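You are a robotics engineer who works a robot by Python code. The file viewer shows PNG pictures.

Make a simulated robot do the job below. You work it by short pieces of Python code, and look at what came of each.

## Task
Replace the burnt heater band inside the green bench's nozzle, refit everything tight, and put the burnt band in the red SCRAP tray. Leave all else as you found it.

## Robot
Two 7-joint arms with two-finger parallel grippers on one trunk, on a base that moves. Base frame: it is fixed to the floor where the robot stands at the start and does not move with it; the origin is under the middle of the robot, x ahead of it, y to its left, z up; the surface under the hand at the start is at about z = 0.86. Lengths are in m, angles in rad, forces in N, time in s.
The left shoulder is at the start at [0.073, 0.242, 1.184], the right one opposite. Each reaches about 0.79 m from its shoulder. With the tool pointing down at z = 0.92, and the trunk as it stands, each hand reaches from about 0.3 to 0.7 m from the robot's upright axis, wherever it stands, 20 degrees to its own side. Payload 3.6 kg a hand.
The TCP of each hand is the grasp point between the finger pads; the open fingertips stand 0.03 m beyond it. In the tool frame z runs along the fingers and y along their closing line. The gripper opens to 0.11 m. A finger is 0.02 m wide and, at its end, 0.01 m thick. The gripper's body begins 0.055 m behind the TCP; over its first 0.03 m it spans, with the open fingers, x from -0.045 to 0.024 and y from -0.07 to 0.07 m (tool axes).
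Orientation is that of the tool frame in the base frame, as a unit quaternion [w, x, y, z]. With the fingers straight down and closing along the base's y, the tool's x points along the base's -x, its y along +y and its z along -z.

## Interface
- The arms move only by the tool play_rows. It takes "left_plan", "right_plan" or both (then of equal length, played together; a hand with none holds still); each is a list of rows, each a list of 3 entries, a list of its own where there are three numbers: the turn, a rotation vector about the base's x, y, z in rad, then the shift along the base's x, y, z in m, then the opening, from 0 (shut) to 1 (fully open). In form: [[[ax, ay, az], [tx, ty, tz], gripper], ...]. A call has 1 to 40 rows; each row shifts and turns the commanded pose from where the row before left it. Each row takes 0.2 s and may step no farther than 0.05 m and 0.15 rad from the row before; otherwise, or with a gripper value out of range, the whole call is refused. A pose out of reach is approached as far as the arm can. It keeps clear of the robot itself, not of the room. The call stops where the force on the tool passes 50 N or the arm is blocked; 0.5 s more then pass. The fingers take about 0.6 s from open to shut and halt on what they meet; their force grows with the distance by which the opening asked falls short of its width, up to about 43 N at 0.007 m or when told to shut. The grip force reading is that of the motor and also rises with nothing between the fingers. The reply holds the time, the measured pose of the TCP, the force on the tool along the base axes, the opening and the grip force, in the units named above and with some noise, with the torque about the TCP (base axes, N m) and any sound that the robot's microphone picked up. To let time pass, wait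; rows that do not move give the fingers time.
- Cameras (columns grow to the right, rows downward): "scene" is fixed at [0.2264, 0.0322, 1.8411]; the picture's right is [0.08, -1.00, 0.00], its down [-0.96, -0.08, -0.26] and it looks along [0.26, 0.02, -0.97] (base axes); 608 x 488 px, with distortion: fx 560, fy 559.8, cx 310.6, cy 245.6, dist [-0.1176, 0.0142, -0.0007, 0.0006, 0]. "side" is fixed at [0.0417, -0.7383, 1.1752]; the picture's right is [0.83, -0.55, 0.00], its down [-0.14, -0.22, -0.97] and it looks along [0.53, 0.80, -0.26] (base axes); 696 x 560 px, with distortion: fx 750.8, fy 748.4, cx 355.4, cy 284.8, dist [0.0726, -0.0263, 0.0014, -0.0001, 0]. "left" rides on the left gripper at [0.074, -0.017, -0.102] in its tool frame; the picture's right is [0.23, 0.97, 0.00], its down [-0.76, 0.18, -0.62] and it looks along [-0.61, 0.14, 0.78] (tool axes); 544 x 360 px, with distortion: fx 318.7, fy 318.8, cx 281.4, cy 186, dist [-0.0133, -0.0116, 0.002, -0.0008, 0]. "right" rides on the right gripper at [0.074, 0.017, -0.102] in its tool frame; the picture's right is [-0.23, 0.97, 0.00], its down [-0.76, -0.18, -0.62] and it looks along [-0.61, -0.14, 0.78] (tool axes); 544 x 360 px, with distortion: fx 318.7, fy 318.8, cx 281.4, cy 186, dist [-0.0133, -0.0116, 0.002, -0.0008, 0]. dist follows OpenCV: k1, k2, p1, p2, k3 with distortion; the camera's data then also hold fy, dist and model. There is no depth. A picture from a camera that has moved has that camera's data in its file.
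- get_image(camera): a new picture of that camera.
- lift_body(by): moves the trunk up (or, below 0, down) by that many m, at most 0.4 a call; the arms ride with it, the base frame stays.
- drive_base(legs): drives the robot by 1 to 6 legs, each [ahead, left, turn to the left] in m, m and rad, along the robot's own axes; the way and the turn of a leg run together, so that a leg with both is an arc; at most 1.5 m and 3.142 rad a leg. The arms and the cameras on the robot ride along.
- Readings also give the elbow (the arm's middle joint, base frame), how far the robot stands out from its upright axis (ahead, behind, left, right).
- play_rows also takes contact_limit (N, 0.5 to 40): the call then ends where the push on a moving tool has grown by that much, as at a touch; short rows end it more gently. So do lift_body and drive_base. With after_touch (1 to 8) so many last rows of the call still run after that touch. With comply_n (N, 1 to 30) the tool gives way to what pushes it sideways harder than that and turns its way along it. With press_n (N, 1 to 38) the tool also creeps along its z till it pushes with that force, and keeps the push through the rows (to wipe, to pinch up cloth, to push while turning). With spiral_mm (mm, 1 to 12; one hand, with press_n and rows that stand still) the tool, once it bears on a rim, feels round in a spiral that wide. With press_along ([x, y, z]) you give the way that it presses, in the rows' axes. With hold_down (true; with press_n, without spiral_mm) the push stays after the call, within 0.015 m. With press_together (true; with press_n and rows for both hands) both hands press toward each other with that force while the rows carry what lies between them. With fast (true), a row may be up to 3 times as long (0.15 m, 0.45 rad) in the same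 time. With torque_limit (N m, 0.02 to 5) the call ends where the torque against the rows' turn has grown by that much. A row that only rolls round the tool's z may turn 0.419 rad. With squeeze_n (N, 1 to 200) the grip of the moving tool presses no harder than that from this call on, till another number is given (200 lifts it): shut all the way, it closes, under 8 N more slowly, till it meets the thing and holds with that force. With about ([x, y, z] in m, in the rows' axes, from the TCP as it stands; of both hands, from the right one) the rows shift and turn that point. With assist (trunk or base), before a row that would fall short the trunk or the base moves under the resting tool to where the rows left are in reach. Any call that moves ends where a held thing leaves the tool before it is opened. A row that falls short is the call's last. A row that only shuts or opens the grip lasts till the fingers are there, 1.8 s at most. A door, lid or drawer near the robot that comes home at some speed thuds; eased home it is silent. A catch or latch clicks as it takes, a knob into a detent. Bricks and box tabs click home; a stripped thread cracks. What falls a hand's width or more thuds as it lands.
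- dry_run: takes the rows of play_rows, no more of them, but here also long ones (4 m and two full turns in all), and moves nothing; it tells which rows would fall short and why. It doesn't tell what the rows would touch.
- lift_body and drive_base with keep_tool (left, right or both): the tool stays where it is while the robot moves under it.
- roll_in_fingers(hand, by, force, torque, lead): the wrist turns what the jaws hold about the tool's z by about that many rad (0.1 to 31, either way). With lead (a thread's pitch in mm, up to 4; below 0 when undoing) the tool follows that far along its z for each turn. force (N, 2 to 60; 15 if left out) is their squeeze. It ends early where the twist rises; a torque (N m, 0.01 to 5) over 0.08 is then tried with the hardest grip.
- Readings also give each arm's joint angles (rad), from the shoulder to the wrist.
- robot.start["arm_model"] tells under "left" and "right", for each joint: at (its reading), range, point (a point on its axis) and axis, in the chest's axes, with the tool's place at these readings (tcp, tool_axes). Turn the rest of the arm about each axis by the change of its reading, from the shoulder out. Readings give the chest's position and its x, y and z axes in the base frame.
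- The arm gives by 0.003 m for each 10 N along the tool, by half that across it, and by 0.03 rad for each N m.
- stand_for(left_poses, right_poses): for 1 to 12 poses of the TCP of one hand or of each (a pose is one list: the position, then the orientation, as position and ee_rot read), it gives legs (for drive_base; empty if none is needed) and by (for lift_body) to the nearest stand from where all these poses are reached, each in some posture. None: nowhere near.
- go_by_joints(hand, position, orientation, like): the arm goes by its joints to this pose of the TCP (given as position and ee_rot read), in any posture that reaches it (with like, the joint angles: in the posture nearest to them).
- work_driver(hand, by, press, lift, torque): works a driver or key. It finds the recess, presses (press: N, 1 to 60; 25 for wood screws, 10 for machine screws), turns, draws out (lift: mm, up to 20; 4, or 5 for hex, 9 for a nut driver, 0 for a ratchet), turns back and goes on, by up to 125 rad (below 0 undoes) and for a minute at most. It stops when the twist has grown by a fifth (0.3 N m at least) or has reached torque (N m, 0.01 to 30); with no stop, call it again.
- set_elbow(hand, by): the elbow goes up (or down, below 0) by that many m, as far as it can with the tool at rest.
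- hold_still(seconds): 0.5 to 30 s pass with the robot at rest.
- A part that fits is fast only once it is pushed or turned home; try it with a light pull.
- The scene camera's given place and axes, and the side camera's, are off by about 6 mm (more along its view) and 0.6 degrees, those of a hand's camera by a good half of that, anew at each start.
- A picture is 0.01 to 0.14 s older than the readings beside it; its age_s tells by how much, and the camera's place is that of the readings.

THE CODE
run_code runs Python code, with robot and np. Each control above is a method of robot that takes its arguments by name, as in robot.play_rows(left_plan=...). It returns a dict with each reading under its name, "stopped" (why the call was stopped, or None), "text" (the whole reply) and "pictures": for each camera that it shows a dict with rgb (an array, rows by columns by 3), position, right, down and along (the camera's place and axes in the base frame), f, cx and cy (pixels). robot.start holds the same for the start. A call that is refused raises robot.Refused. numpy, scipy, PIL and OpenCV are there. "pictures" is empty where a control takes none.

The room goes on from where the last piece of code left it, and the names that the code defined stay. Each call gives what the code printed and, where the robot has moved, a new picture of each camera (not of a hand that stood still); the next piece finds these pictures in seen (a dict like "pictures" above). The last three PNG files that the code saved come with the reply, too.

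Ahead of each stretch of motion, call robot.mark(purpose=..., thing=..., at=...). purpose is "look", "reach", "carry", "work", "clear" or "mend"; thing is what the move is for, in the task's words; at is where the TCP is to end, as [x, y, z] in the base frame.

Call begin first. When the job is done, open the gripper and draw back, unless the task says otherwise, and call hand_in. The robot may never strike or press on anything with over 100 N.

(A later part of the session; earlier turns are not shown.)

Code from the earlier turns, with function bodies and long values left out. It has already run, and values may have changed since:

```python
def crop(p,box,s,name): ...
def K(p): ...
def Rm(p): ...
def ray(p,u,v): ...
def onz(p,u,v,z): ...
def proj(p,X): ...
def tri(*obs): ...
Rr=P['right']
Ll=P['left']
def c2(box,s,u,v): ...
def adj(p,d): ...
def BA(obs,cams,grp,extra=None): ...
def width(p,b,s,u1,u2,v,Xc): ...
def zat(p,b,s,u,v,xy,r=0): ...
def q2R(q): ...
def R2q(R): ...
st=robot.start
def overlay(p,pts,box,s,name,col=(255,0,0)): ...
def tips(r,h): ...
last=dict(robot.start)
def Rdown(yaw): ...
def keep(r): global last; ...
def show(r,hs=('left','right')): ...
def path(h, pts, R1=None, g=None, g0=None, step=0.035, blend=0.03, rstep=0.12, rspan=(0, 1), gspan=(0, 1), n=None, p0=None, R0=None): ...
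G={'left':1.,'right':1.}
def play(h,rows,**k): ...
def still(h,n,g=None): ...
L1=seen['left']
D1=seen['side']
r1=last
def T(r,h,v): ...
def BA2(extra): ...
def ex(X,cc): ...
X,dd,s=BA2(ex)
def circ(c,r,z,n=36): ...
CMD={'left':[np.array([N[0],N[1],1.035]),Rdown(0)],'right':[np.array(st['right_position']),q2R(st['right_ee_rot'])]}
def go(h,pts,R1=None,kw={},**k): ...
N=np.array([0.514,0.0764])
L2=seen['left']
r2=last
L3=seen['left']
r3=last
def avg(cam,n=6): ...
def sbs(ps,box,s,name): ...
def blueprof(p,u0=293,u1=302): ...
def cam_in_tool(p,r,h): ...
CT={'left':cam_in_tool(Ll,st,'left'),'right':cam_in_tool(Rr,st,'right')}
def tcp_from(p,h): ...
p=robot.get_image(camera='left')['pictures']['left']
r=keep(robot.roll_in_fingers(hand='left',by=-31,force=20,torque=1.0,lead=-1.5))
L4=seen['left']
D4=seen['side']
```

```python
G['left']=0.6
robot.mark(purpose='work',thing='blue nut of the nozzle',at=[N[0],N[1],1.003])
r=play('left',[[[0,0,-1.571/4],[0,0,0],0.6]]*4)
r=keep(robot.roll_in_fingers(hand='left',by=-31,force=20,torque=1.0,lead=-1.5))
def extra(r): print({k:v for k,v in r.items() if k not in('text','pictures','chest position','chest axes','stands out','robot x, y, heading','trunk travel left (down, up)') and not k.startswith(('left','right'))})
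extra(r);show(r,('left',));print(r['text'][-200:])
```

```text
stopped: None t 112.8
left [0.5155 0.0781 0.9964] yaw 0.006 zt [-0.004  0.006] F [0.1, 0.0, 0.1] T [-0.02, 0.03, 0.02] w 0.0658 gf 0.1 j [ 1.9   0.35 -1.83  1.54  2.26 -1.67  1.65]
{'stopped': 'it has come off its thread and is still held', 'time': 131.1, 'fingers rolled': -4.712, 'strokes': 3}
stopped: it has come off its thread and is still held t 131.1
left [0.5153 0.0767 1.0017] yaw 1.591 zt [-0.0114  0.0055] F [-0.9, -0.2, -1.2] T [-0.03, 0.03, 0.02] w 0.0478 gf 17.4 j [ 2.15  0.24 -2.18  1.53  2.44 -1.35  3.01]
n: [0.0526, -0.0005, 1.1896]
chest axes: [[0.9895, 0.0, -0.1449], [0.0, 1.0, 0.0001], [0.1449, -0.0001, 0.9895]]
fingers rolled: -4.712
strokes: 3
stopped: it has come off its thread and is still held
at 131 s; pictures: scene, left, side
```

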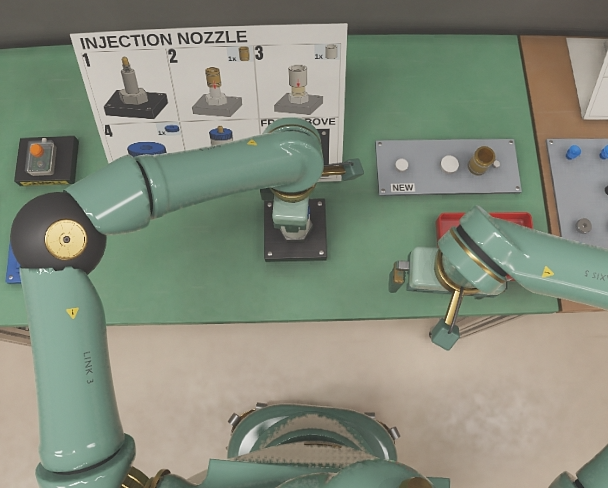

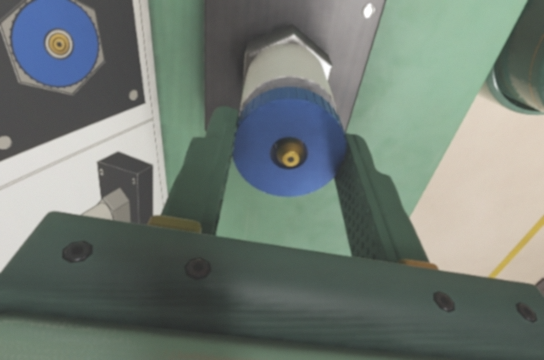

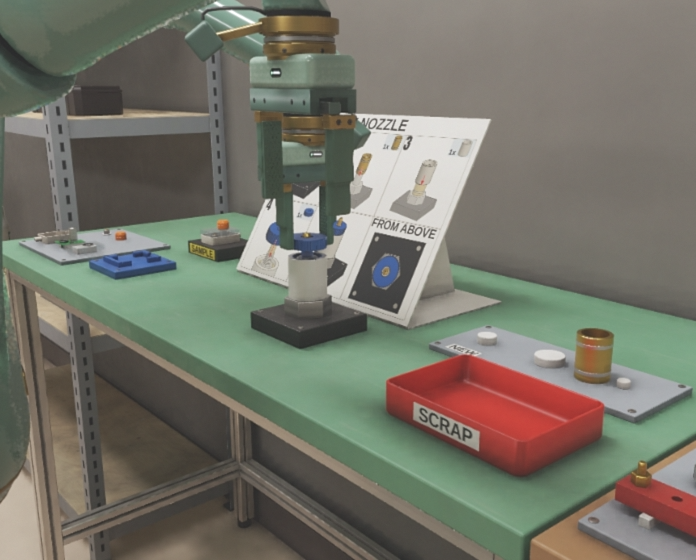

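```python
r5=last;L5=seen['left'];D5=seen['side']
sbs([D4,D5],(275,220,345,275),9,'b.png')
crop(L5,(190,20,390,200),6,'a.png')
def dry(h,seq):
    p=CMD[h][0].copy();R=CMD[h][1];rows=[]
    for q,y in seq:
        R1=Rdown(y);rows.append([(R1*R.inv()).as_rotvec().tolist(),(np.array(q)-p).tolist(),.5]);p=np.array(q);R=R1
    return robot.dry_run(**{h+'_plan':rows})['text']
for y1,y2 in ((0,-.3),(0,-.6),(-.3,-.3),(-.5,-.5),(0,-.9)):
    print(y1,y2,dry('right',[([.514,.076,1.04],y1),([.514,.076,.96],y1),([.514,.076,1.06],y1),([.5,-.075,1.0],y1),([.5,-.075,.913],y1),([.5,-.075,1.0],y1),([.514,.076,1.04],y1),([.51,-.265,1.0],y2),([.51,-.265,.916],y2),([.51,-.265,.98],y2),([.67,-.253,.98],y2),([.67,-.253,.92],y2),([.67,-.253,1.0],y2),([.514,.076,1.06],y1)]))
```

```text
0 -0.3 right hand would fall short: row 1, 2, 3, 4, 7, 8, 11, 12, 13, 14 (row 1: the arm would meet the other arm; short by 0.097 m and 0.0 rad; the last pose is in reach with the trunk moved by -0.2 m; with assist the robot looks for a place from which the rows are in reach)
0 -0.6 right hand would fall short: row 1, 2, 3, 4, 7, 8, 14 (row 1: the arm would meet the other arm; short by 0.097 m and 0.0 rad; the last pose is in reach with the trunk moved by -0.2 m; with assist the robot looks for a place from which the rows are in reach)
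-0.3 -0.3 right hand would fall short: row 1, 2, 3, 4, 7, 8, 11, 12, 13, 14 (row 1: the arm would meet the other arm; short by 0.099 m and 0.122 rad; the last pose is in reach with the trunk moved by -0.2 m; with assist the robot looks for a place from which the rows are in reach)
-0.5 -0.5 right hand would fall short: row 1, 2, 3, 4, 7, 8, 14 (row 1: the arm would meet the other arm; short by 0.097 m and 0.192 rad; the last pose is in reach with the trunk moved by -0.2 m; with assist the robot looks for a place from which the rows are in reach)
0 -0.9 right hand would fall short: row 1, 2, 3, 4, 7, 8, 14 (row 1: the arm would meet the other arm; short by 0.097 m and 0.0 rad; the last pose is in reach with the trunk moved by -0.2 m; with assist the robot looks for a place from which the rows are in reach)
at 131 s; pictures: scene, side, b.png, a.png
```

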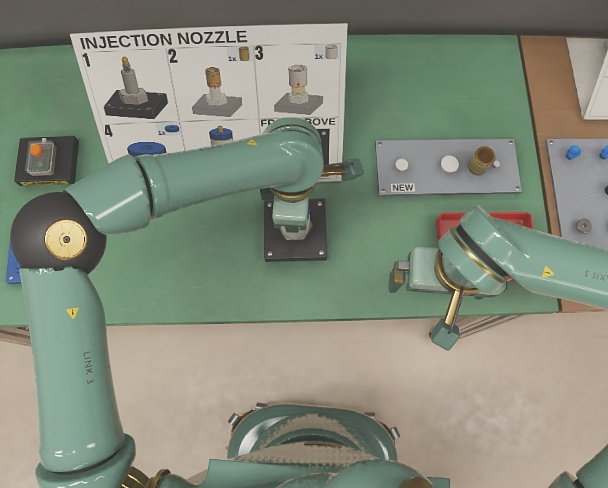

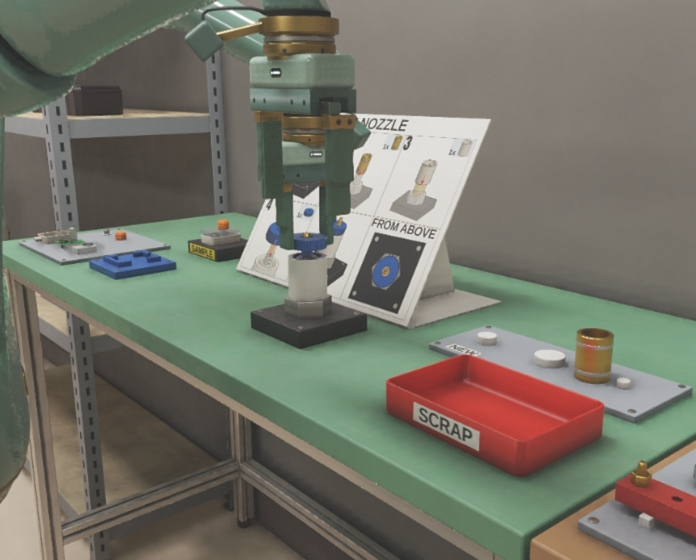

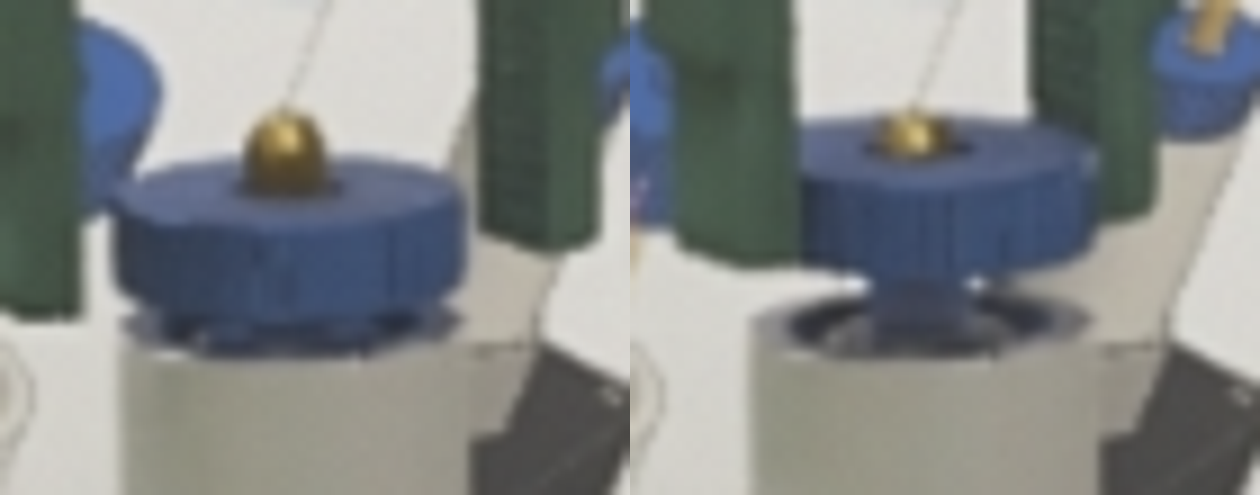

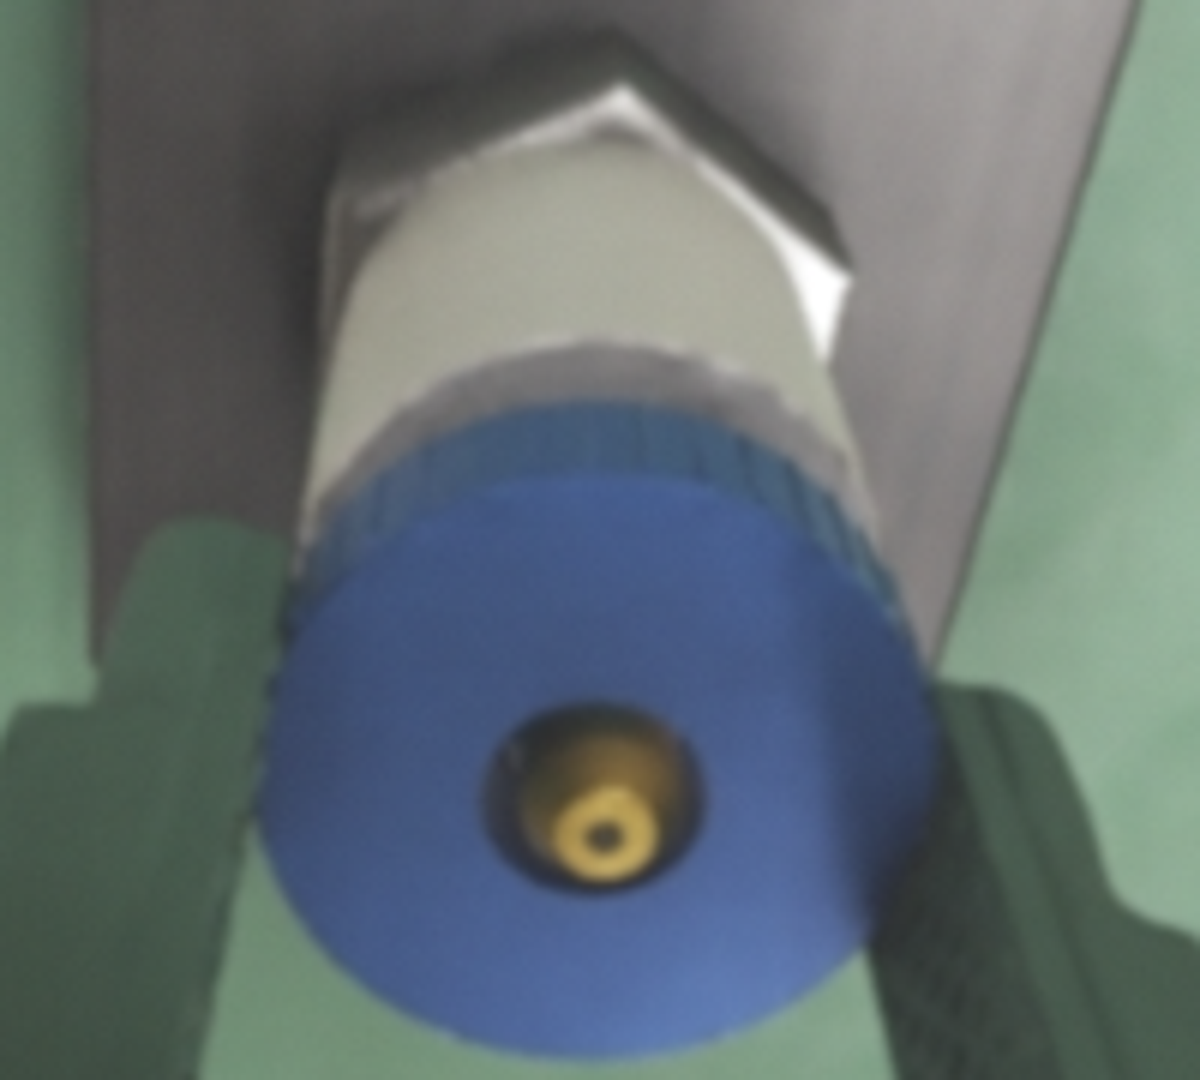

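```python
G['left']=0.0
NUTOFF=np.array([0.5148,0.0770,1.0017])
CMD['left']=[NUTOFF.copy(),Rdown(1.58)]
PARK=np.array([0.44,0.32,1.05])
rl=path('left',[[NUTOFF[0],NUTOFF[1],1.05],PARK],Rdown(0.7),p0=CMD['left'][0],R0=CMD['left'][1],blend=0.015,rspan=(.18,1),step=.03)
rl=[[[0,0,0],[0,0,.004],0.],[[0,0,0],[0,0,.010],0.],[[0,0,0],[0,0,.014],0.]]+path('left',[[NUTOFF[0],NUTOFF[1],1.05],PARK],Rdown(0.7),p0=NUTOFF+[0,0,.028],R0=CMD['left'][1],blend=0.018,rspan=(.05,1),step=.035)
YR=-0.35
rr=path('right',[[N[0],N[1],1.035]],Rdown(YR),g=0.66,p0=CMD['right'][0],R0=CMD['right'][1])
k=9
rr=still('right',k)+rr
rl=rl+still('left',len(rr)-len(rl))
print(len(rl),len(rr),robot.dry_run(left_plan=rl,right_plan=rr)['text'])
pl=NUTOFF+np.cumsum([x[1] for x in rl],axis=0);pr=CMD['right'][0]+np.cumsum([x[1] for x in rr],axis=0)
print(np.c_[pl,pr,np.linalg.norm((pl-pr)[:,:2],axis=1)].round(3))
```

```text
19 19 every row is in reach
[[ 0.515  0.077  1.006  0.39  -0.136  1.094  0.247]
 [ 0.515  0.077  1.016  0.39  -0.136  1.094  0.247]
 [ 0.515  0.077  1.03   0.39  -0.136  1.094  0.247]
 [ 0.514  0.078  1.041  0.39  -0.136  1.094  0.248]
 [ 0.508  0.098  1.05   0.39  -0.136  1.094  0.263]
 [ 0.499  0.13   1.05   0.39  -0.136  1.094  0.287]
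 [ 0.489  0.161  1.05   0.39  -0.136  1.094  0.313]
 [ 0.479  0.192  1.05   0.39  -0.136  1.094  0.34 ]
 [ 0.47   0.223  1.05   0.39  -0.136  1.094  0.368]
 [ 0.46   0.254  1.05   0.395 -0.127  1.091  0.387]
 [ 0.451  0.286  1.05   0.406 -0.108  1.086  0.396]
 [ 0.443  0.309  1.05   0.422 -0.082  1.079  0.392]
 [ 0.44   0.32   1.05   0.437 -0.056  1.071  0.376]
 [ 0.44   0.32   1.05   0.452 -0.03   1.064  0.35 ]
 [ 0.44   0.32   1.05   0.467 -0.004  1.057  0.325]
 [ 0.44   0.32   1.05   0.482  0.022  1.05   0.301]
 [ 0.44   0.32   1.05   0.497  0.048  1.043  0.278]
 [ 0.44   0.32   1.05   0.509  0.067  1.038  0.262]
 [ 0.44   0.32   1.05   0.514  0.076  1.035  0.255]]
at 131 s; pictures: scene, side
```

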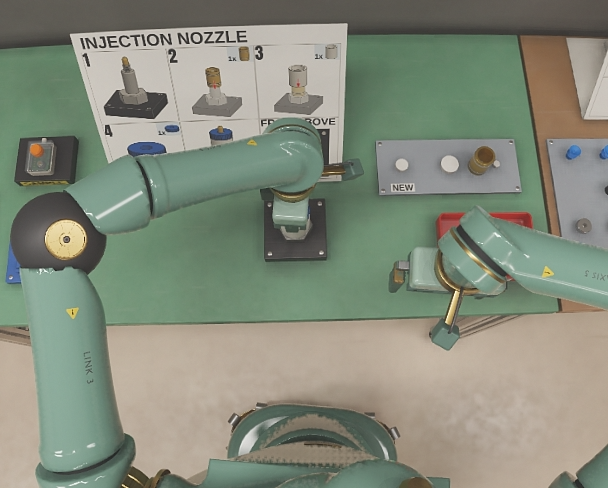

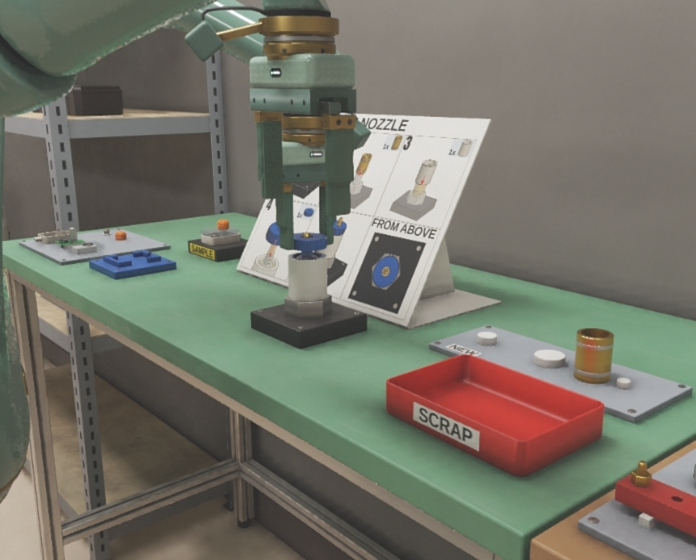

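```python
robot.mark(purpose='carry',thing='blue nut of the nozzle',at=PARK.tolist())
r=play('left',rl[:13],squeeze_n=22)
CMD['left']=[PARK.copy(),Rdown(0.7)]
if not r['stopped'] and r['left_grip_width']>0.04:
    Sfree=avg('scene')
    robot.mark(purpose='reach',thing='white sleeve of the nozzle',at=[N[0],N[1],1.035])
    r=go('right',[[N[0],N[1],1.035]],Rdown(YR),g=0.66)
```

```text
stopped: None t 134.2
left [0.4387 0.3192 1.0504] yaw 0.715 zt [-0.0042  0.0112] F [0.5, 0.4, -1.3] T [0.02, 0.03, -0.02] w 0.0478 gf 20.9 j [ 2.31  1.08 -2.13  1.98  2.35 -1.76  2.06]
stopped: None t 137.1
right [0.5131 0.0786 1.037 ] yaw -0.354 zt [-0.005  -0.0052] F [1.5, -0.3, 0.1] T [0.0, 0.0, -0.02] w 0.0727 gf 0.0 j [ 1.94 -0.13 -1.8   1.06 -1.78  1.76 -2.18]
at 137 s; pictures: scene, right, left, side
```

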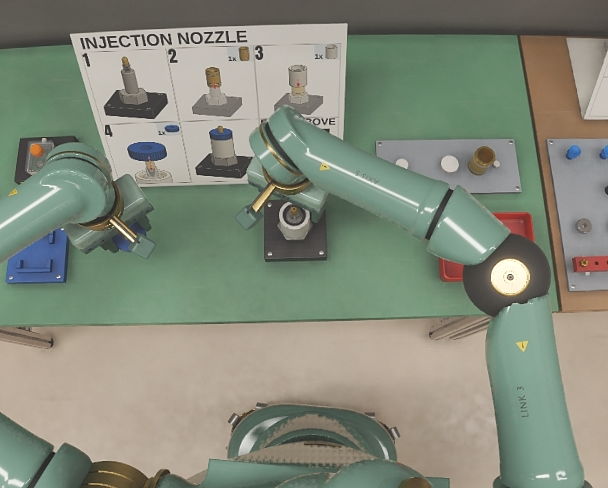

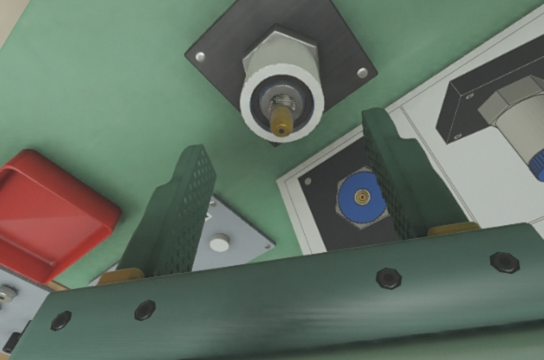

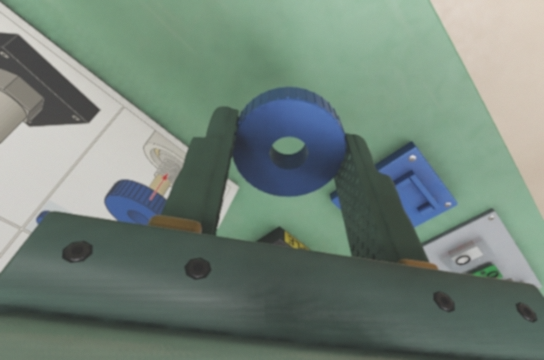

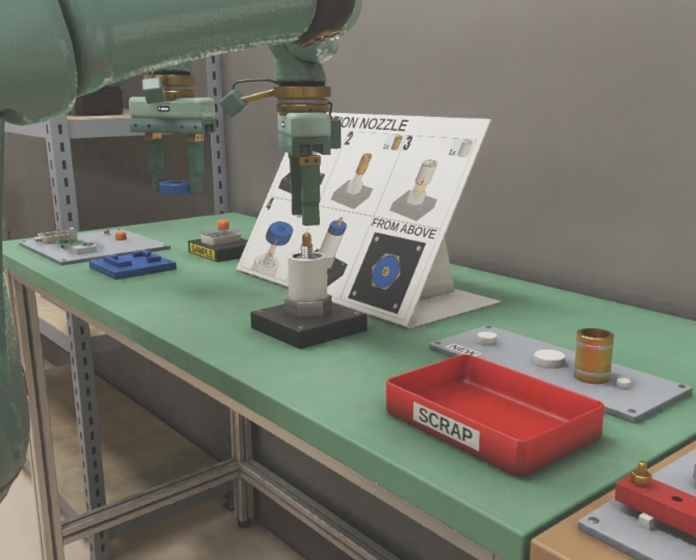

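```python
R6=avg('right');D6=avg('side');r6=last
print(tcp_from(R6,'right'))
crop(R6,(180,0,390,170),6,'a.png')
overlay(adj(R6,dd['R']),np.r_[circ(N,.025,.9625),[X['tip'],X['pNR'],X['pFL']],tips(r6,'right')],(180,0,390,190),6,'b.png')
overlay(adj(D6,dd['D']),tips(r6,'right'),(270,190,350,300),9,'c.png')
```

```text
(array([0.5148, 0.077 , 1.0364]), array([-0.0061, -0.0044, -0.9999]))
at 137 s; pictures: a.png, b.png, c.png
```

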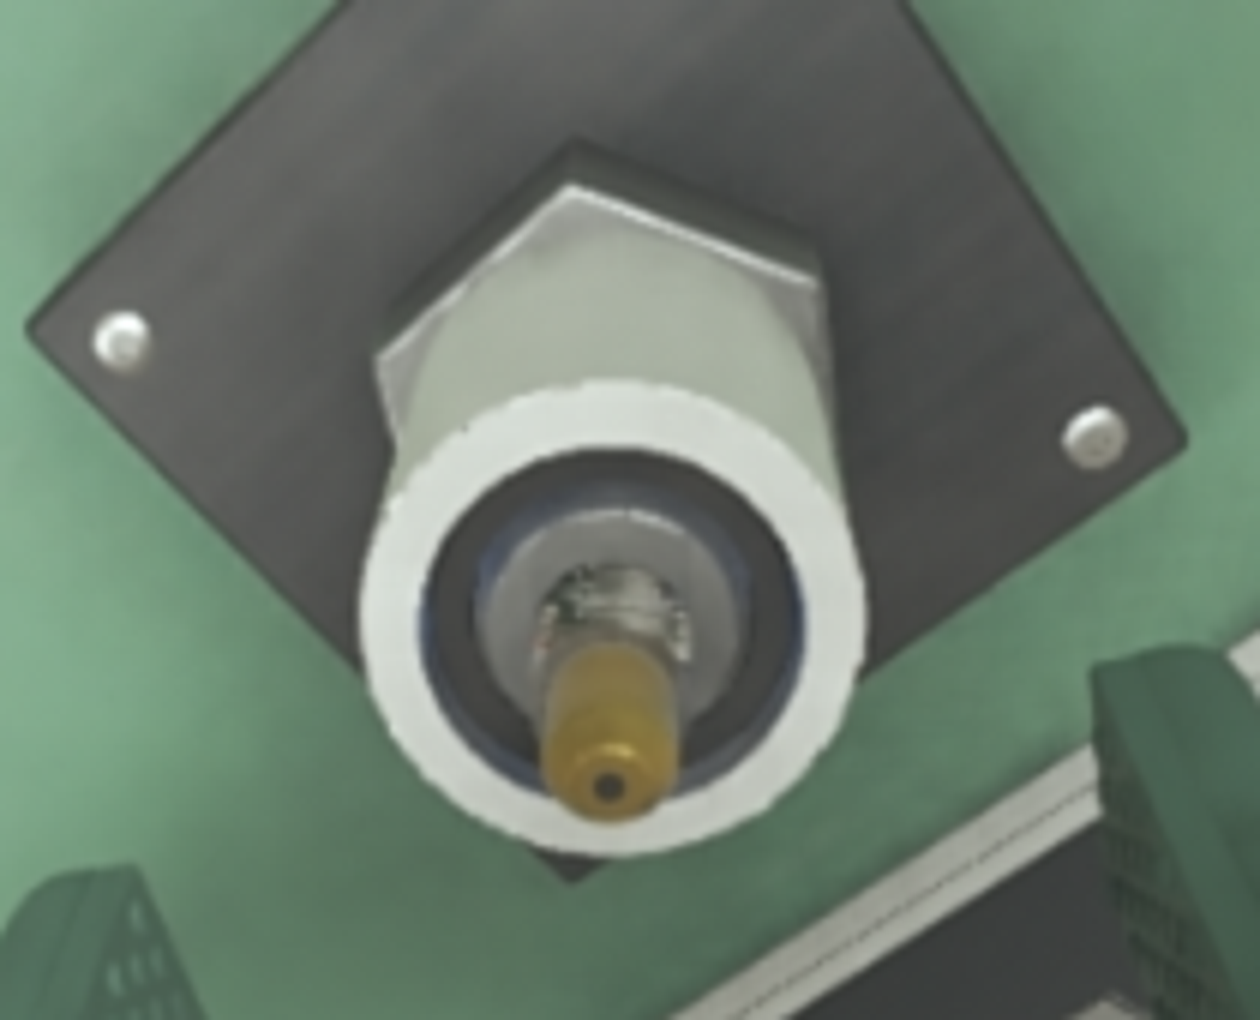

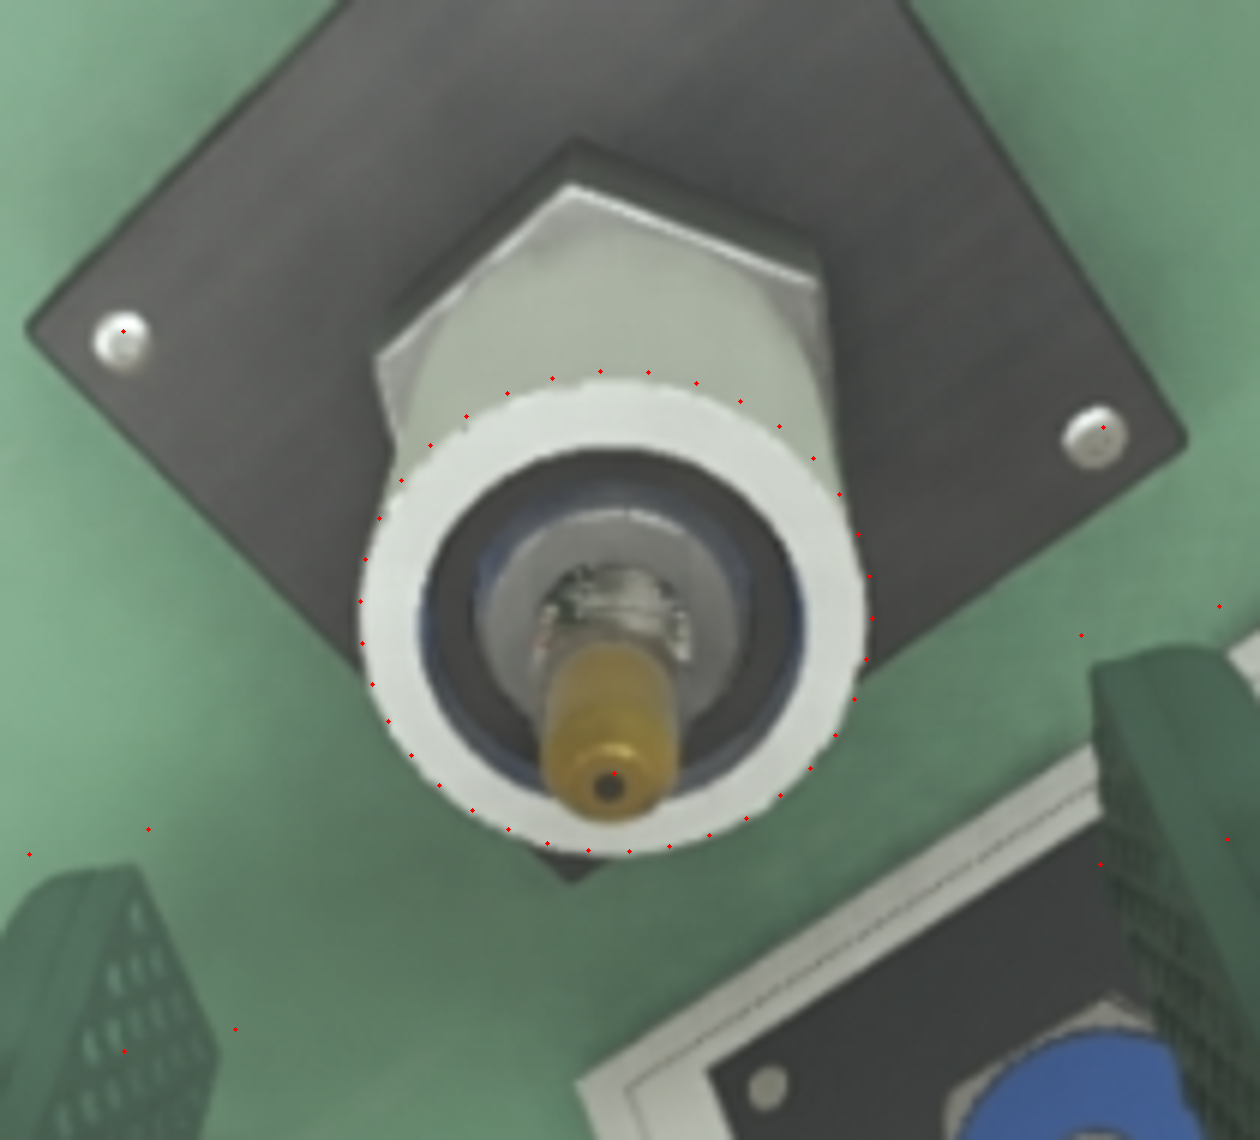

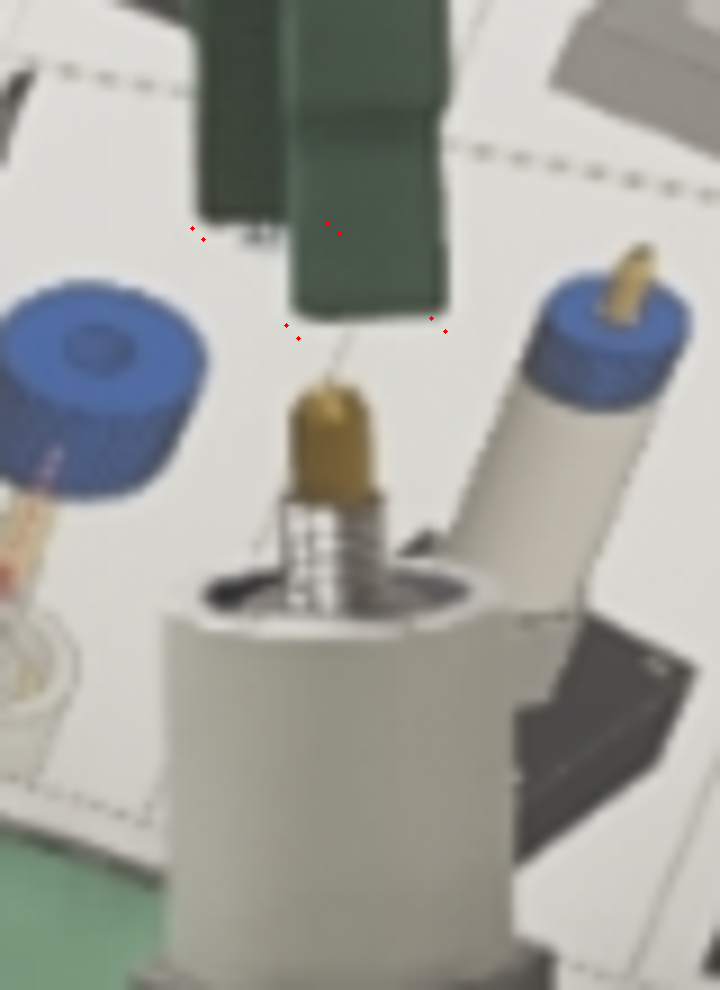

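```python
ZS=0.962
robot.mark(purpose='reach',thing='white sleeve of the nozzle',at=[N[0],N[1],ZS])
rows=path('right',[[N[0]+.0003,N[1],ZS]],Rdown(YR),g=0.58,p0=CMD['right'][0],R0=CMD['right'][1],n=6)
# take out the small tilt on the way
for x in rows: x[0]=(np.array(x[0])+np.array([0.004,-0.004,0])/6).tolist()
r=play('right',rows+[[[0,0,0],[0,0,0],0.]]*3,squeeze_n=20)
CMD['right']=[np.array([N[0]+.0003,N[1],ZS]),Rdown(YR)]
print(r.get('right_mean force'))
```

```text
stopped: None t 140.4
right [0.5131 0.0778 0.9616] yaw -0.346 zt [0. 0.] F [0.3, 0.1, 1.5] T [0.03, -0.04, 0.01] w 0.0493 gf 17.0 j [ 1.81 -0.13 -1.85  1.08 -1.84  1.62 -2.1 ]
[0.34, 0.07, 1.08]
at 140 s; pictures: scene, right, side
```

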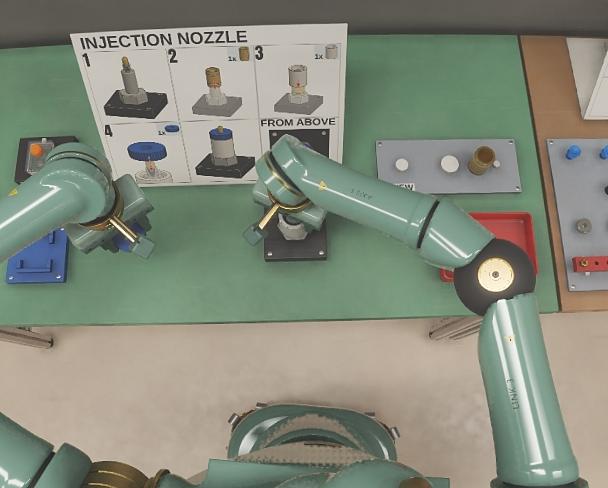

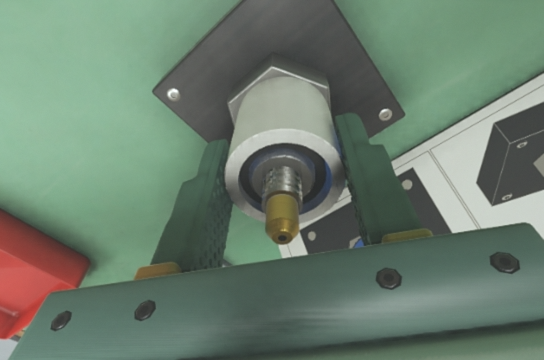

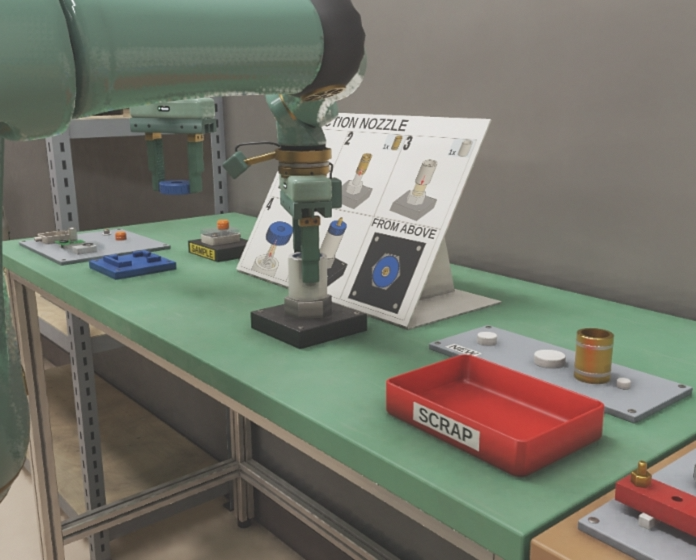

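```python
R7=avg('right');r7=last
PS=CMD['right'][0].copy()
robot.mark(purpose='carry',thing='white sleeve of the nozzle',at=[PS[0],PS[1],ZS+.1])
r=go('right',[PS+[0,0,.1]],n=11,kw=dict(contact_limit=15))
```

```text
stopped: None t 145.1
right [0.513  0.078  1.0621] yaw -0.346 zt [0. 0.] F [-0.5, 0.6, -0.6] T [0.0, -0.03, 0.0] w 0.0493 gf 16.6 j [ 2.   -0.13 -1.8   1.05 -1.75  1.79 -2.22]
at 145 s; pictures: scene, right, side
```

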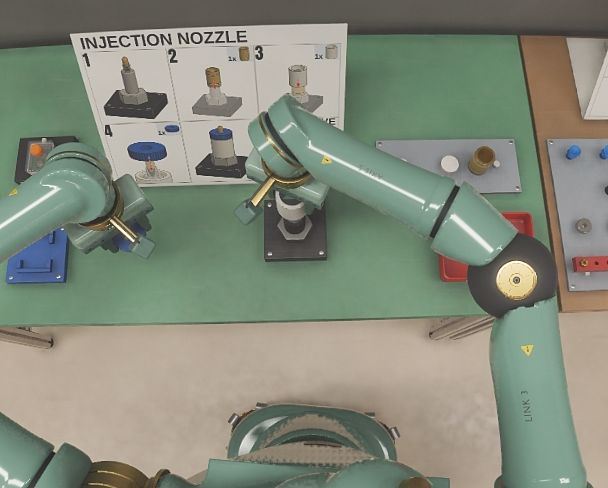

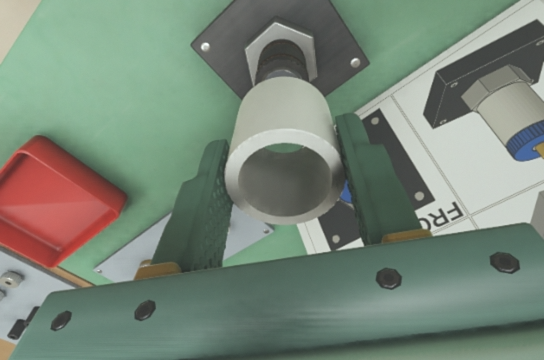

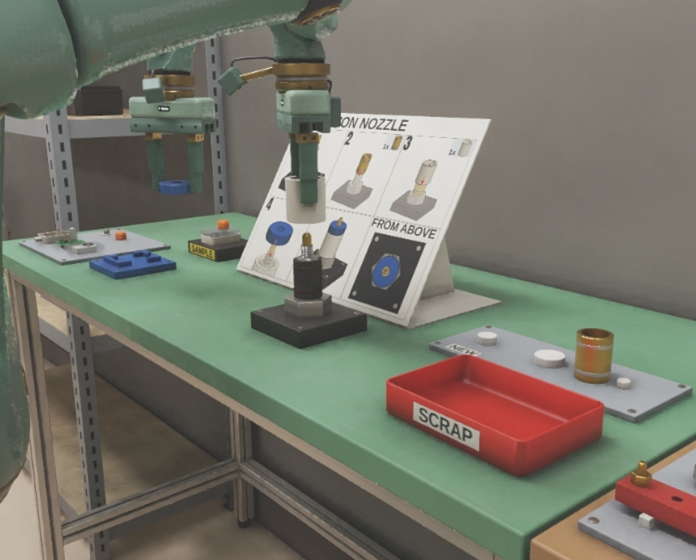

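```python
D8=avg('side');R8=avg('right')
SP=np.array([0.505,-0.075])
robot.mark(purpose='carry',thing='white sleeve of the nozzle',at=[SP[0],SP[1],0.916])
r=go('right',[[SP[0],SP[1],1.06],[SP[0],SP[1],0.926]],blend=0.07)
rows=[[[0,0,0],[0,0,-.002],0.]]*8
r=play('right',rows,contact_limit=3)
print(r['text'][-200:])
sbs([D8],(270,220,350,330),9,'a.png')
```

```text
stopped: None t 148.2
right [ 0.5038 -0.0738  0.9277] yaw -0.346 zt [0. 0.] F [0.2, -0.1, -0.2] T [0.0, -0.01, -0.01] w 0.0493 gf 16.7 j [ 1.8   0.34 -1.89  1.57 -1.94  1.52 -2.04]
stopped: stopped in row 7 (right hand): the force on the tool changed by as much as was asked; the commanded pose now lies on the row's line, as far along as the tool got t 150.2
right [ 0.5044 -0.0743  0.916 ] yaw -0.346 zt [-0.002   0.0003] F [0.1, 0.8, 0.3] T [0.01, 0.02, 0.02] w 0.0493 gf 17.0 j [ 1.78  0.34 -1.9   1.56 -1.95  1.5  -2.03]
0, -0.0001], [0.1484, 0.0001, 0.9889]]
stopped in row 7 (right hand): the force on the tool changed by as much as was asked; the commanded pose now lies on the row's line, as far along as the tool got
at 150 s; pictures: scene, right, side, a.png
```

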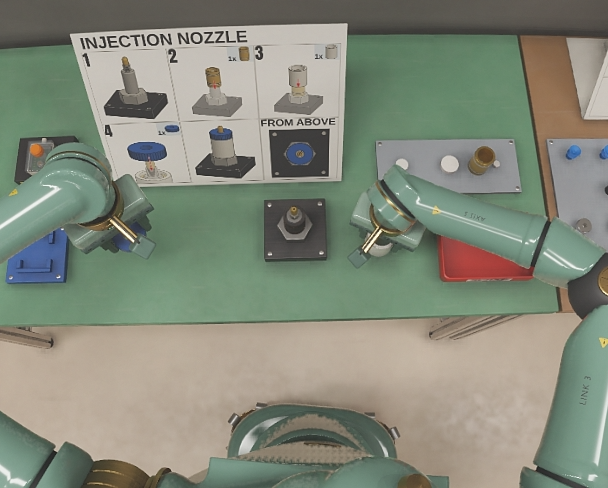

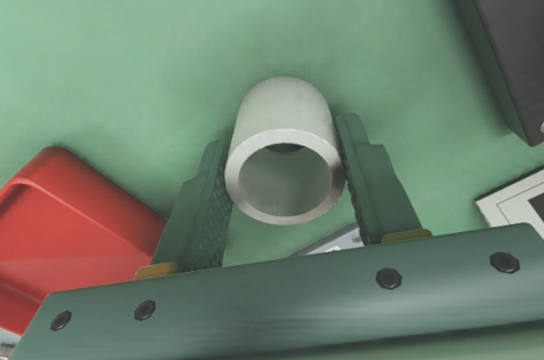

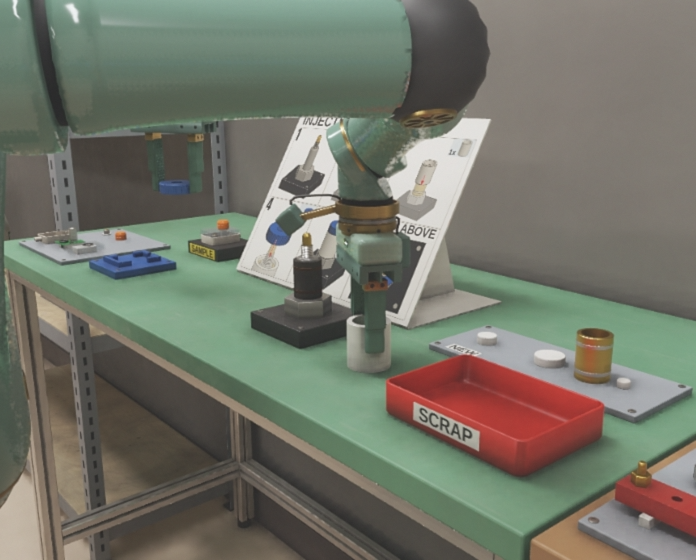

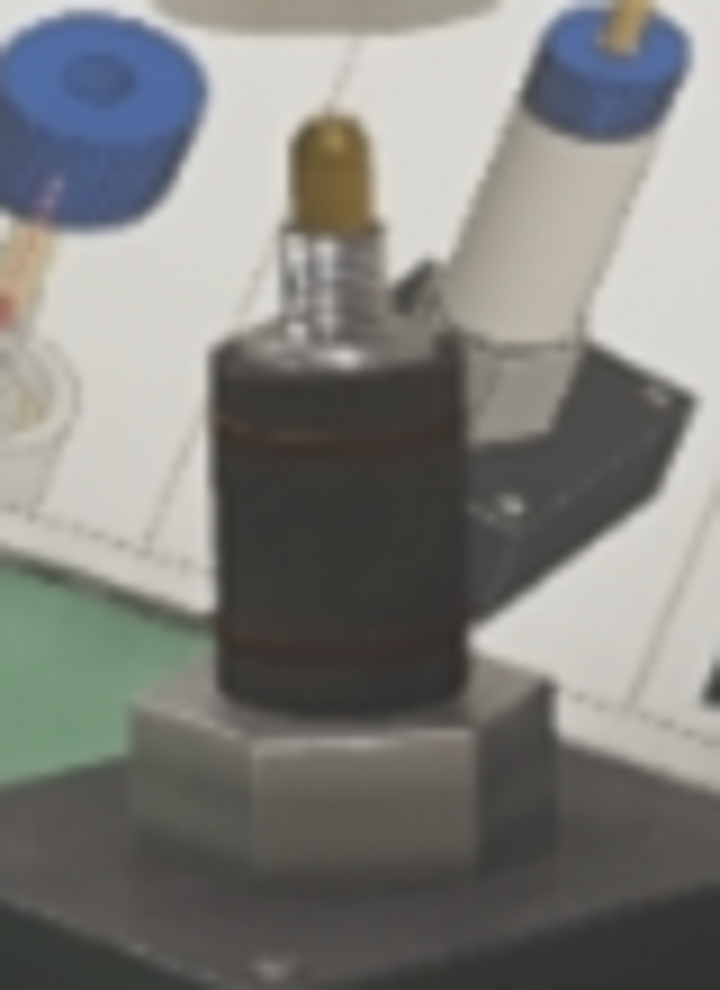

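```python
CMD['right']=[np.array([SP[0],SP[1],0.9155]),Rdown(YR)]
SPz=0.9155
robot.mark(purpose='clear',thing='white sleeve of the nozzle',at=[SP[0],SP[1],0.9155])
r=play('right',[[[0,0,0],[0,0,0],0.58]])
ZB=0.960
robot.mark(purpose='reach',thing='burnt heater band',at=[PS[0],PS[1],ZB])
r=go('right',[[SP[0],SP[1],1.045],[PS[0],PS[1],1.045],[PS[0],PS[1],ZB]],g=0.48,gspan=(.3,.7),blend=[.06,.02],step=.03)
if not r['stopped']:
    r=play('right',[[[0,0,0],[0,0,0],0.]]*3,squeeze_n=20);print(r.get('right_mean force'))
```

```text
stopped: None t 150.6
right [ 0.5039 -0.0742  0.9155] yaw -0.346 zt [-0.002   0.0003] F [0.7, 1.0, 0.5] T [0.0, 0.02, 0.0] w 0.0633 gf 0.1 j [ 1.78  0.34 -1.9   1.56 -1.95  1.5  -2.03]
stopped: None t 153.8
right [0.5134 0.0783 0.9629] yaw -0.348 zt [0.0063 0.0009] F [-0.3, 0.1, -0.3] T [0.01, 0.05, -0.02] w 0.053 gf 0.1 j [ 1.82 -0.13 -1.86  1.09 -1.83  1.62 -2.09]
stopped: None t 155.3
right [0.5144 0.0778 0.9612] yaw -0.346 zt [0. 0.] F [-2.6, -1.7, -1.2] T [-0.04, 0.03, -0.01] w 0.0367 gf 17.0 j [ 1.82 -0.13 -1.86  1.09 -1.82  1.62 -2.1 ]
[-0.58, -0.8, 0.0]
at 155 s; pictures: scene, right, side
```

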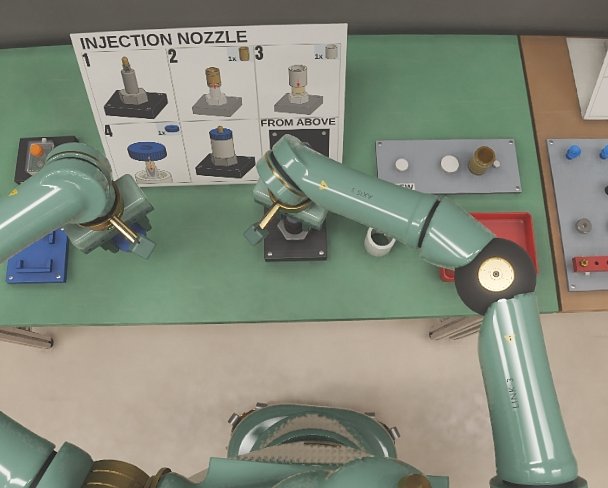

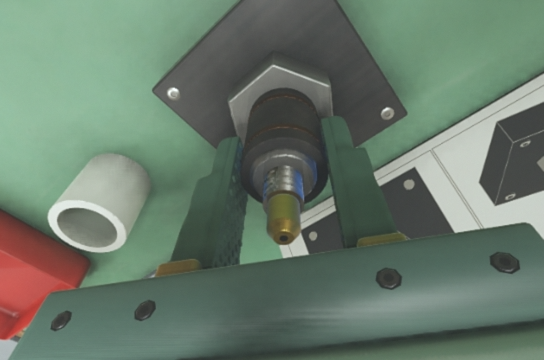

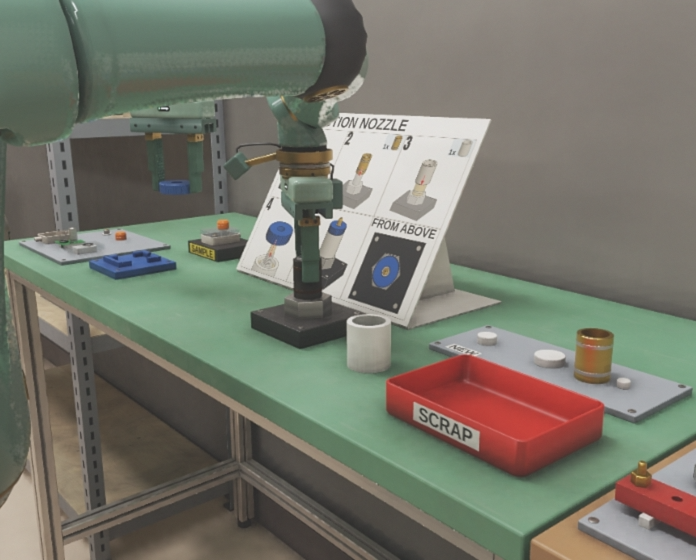

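```python
R9=avg('right');r9=last
robot.mark(purpose='carry',thing='burnt heater band',at=[PS[0],PS[1],ZB+.1])
r=go('right',[[PS[0]-.0003,PS[1]-.0002,ZB+.1]],n=11,kw=dict(contact_limit=15))
R10=avg('right');D10=avg('side');r10=last
sbs([R9,R10],(210,50,360,250),4,'a.png')
crop(D10,(270,160,350,330),6,'b.png')
```

```text
stopped: None t 159.8
right [0.5118 0.0778 1.0623] yaw -0.348 zt [0.0046 0.0032] F [0.6, -0.5, -1.1] T [-0.02, 0.03, -0.01] w 0.0367 gf 16.9 j [ 2.02 -0.13 -1.8   1.06 -1.74  1.79 -2.21]
at 160 s; pictures: scene, right, side, a.png, b.png
```

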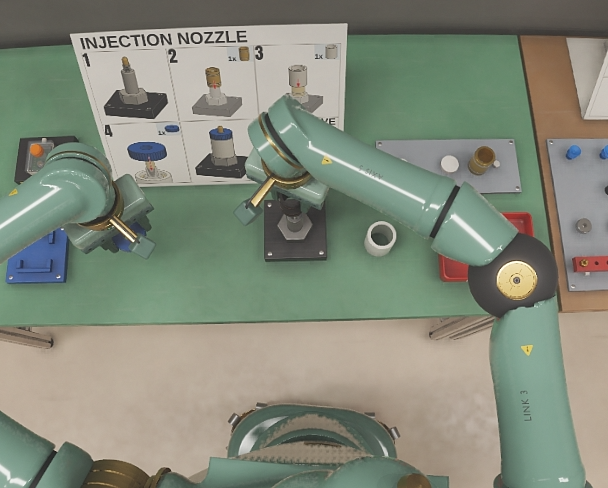

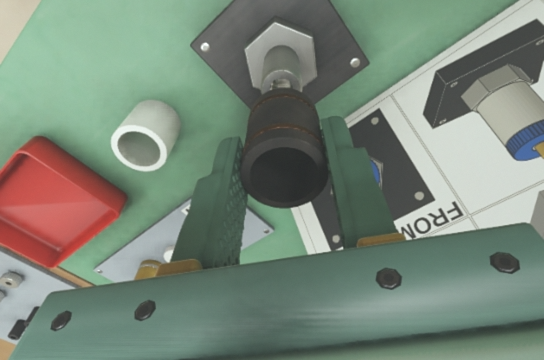

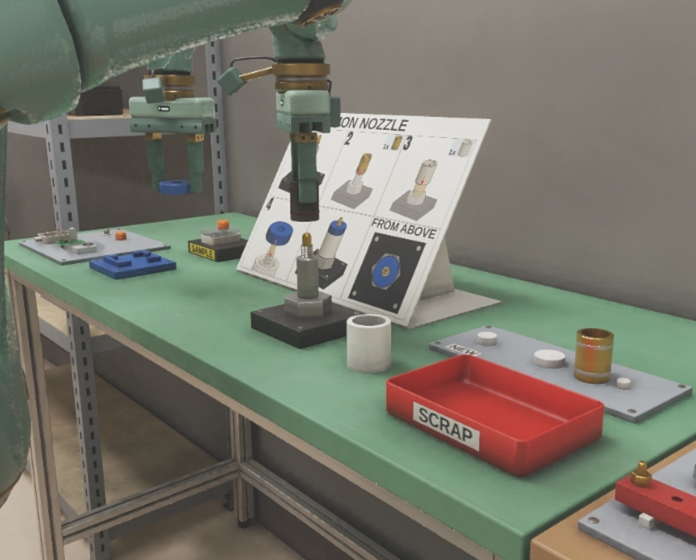

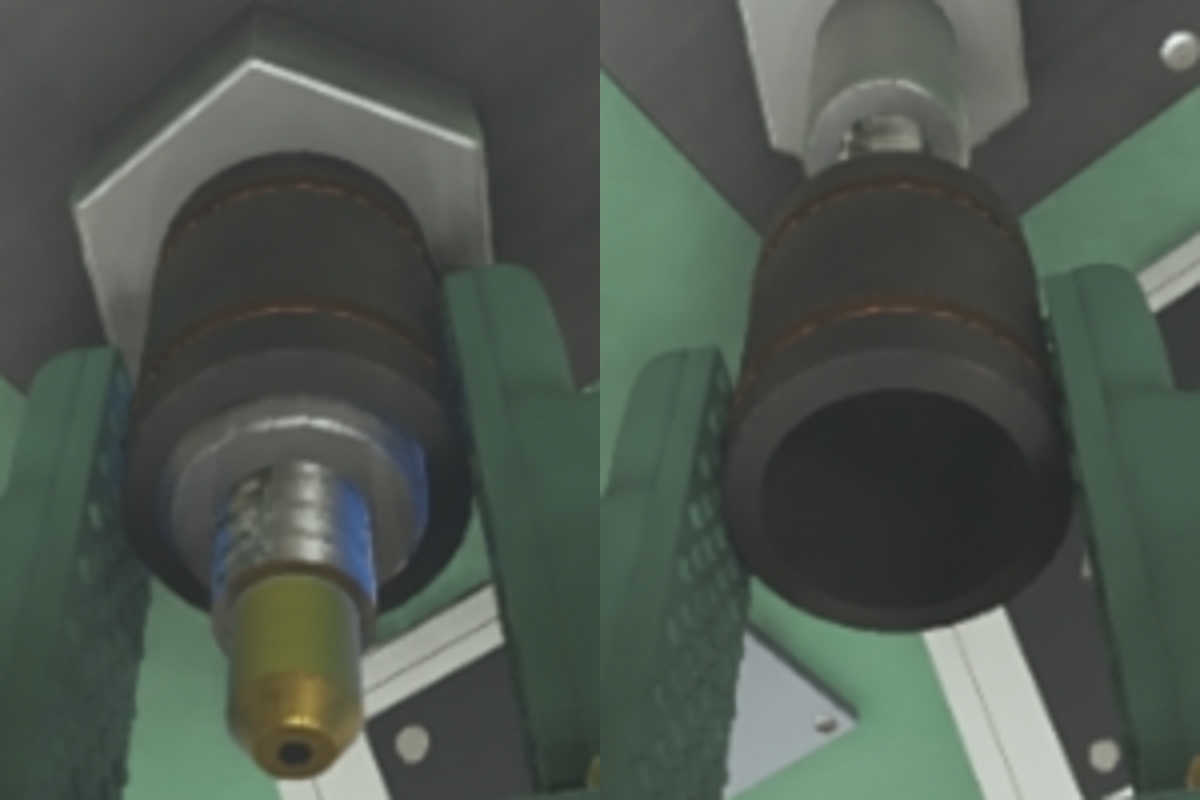

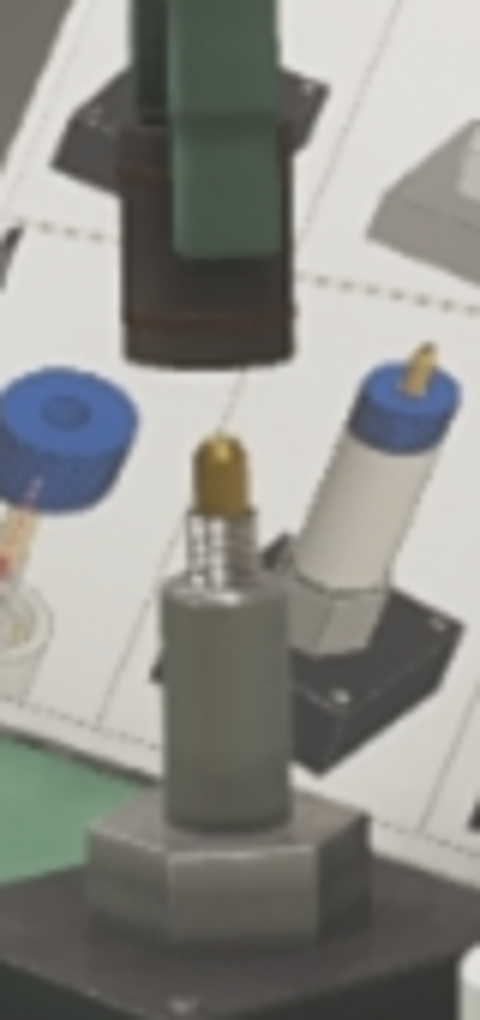

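```python
TR=np.array([0.510,-0.266]);YB=-0.55
robot.mark(purpose='carry',thing='burnt heater band',at=[TR[0],TR[1],0.917])
r=go('right',[[TR[0],TR[1],1.05],[TR[0],TR[1],0.927]],Rdown(YB),blend=0.09,step=.04,rspan=(.1,.8))
r=play('right',[[[0,0,0],[0,0,-.002],0.]]*9,contact_limit=3)
```

```text
stopped: None t 162.9
right [ 0.5087 -0.2654  0.9296] yaw -0.549 zt [0.0016 0.0058] F [-0.2, 0.3, -1.5] T [0.01, -0.03, 0.03] w 0.0367 gf 17.0 j [ 1.87  0.83 -1.98  1.71 -1.94  1.5  -2.18]
stopped: stopped in row 7 (right hand): the force on the tool changed by as much as was asked; the commanded pose now lies on the row's line, as far along as the tool got t 164.8
right [ 0.509  -0.2646  0.92  ] yaw -0.549 zt [0.0016 0.0058] F [-0.6, 0.6, -1.7] T [-0.04, -0.01, 0.0] w 0.0367 gf 16.9 j [ 1.85  0.82 -1.98  1.7  -1.95  1.48 -2.17]
at 165 s; pictures: scene, right, side
```

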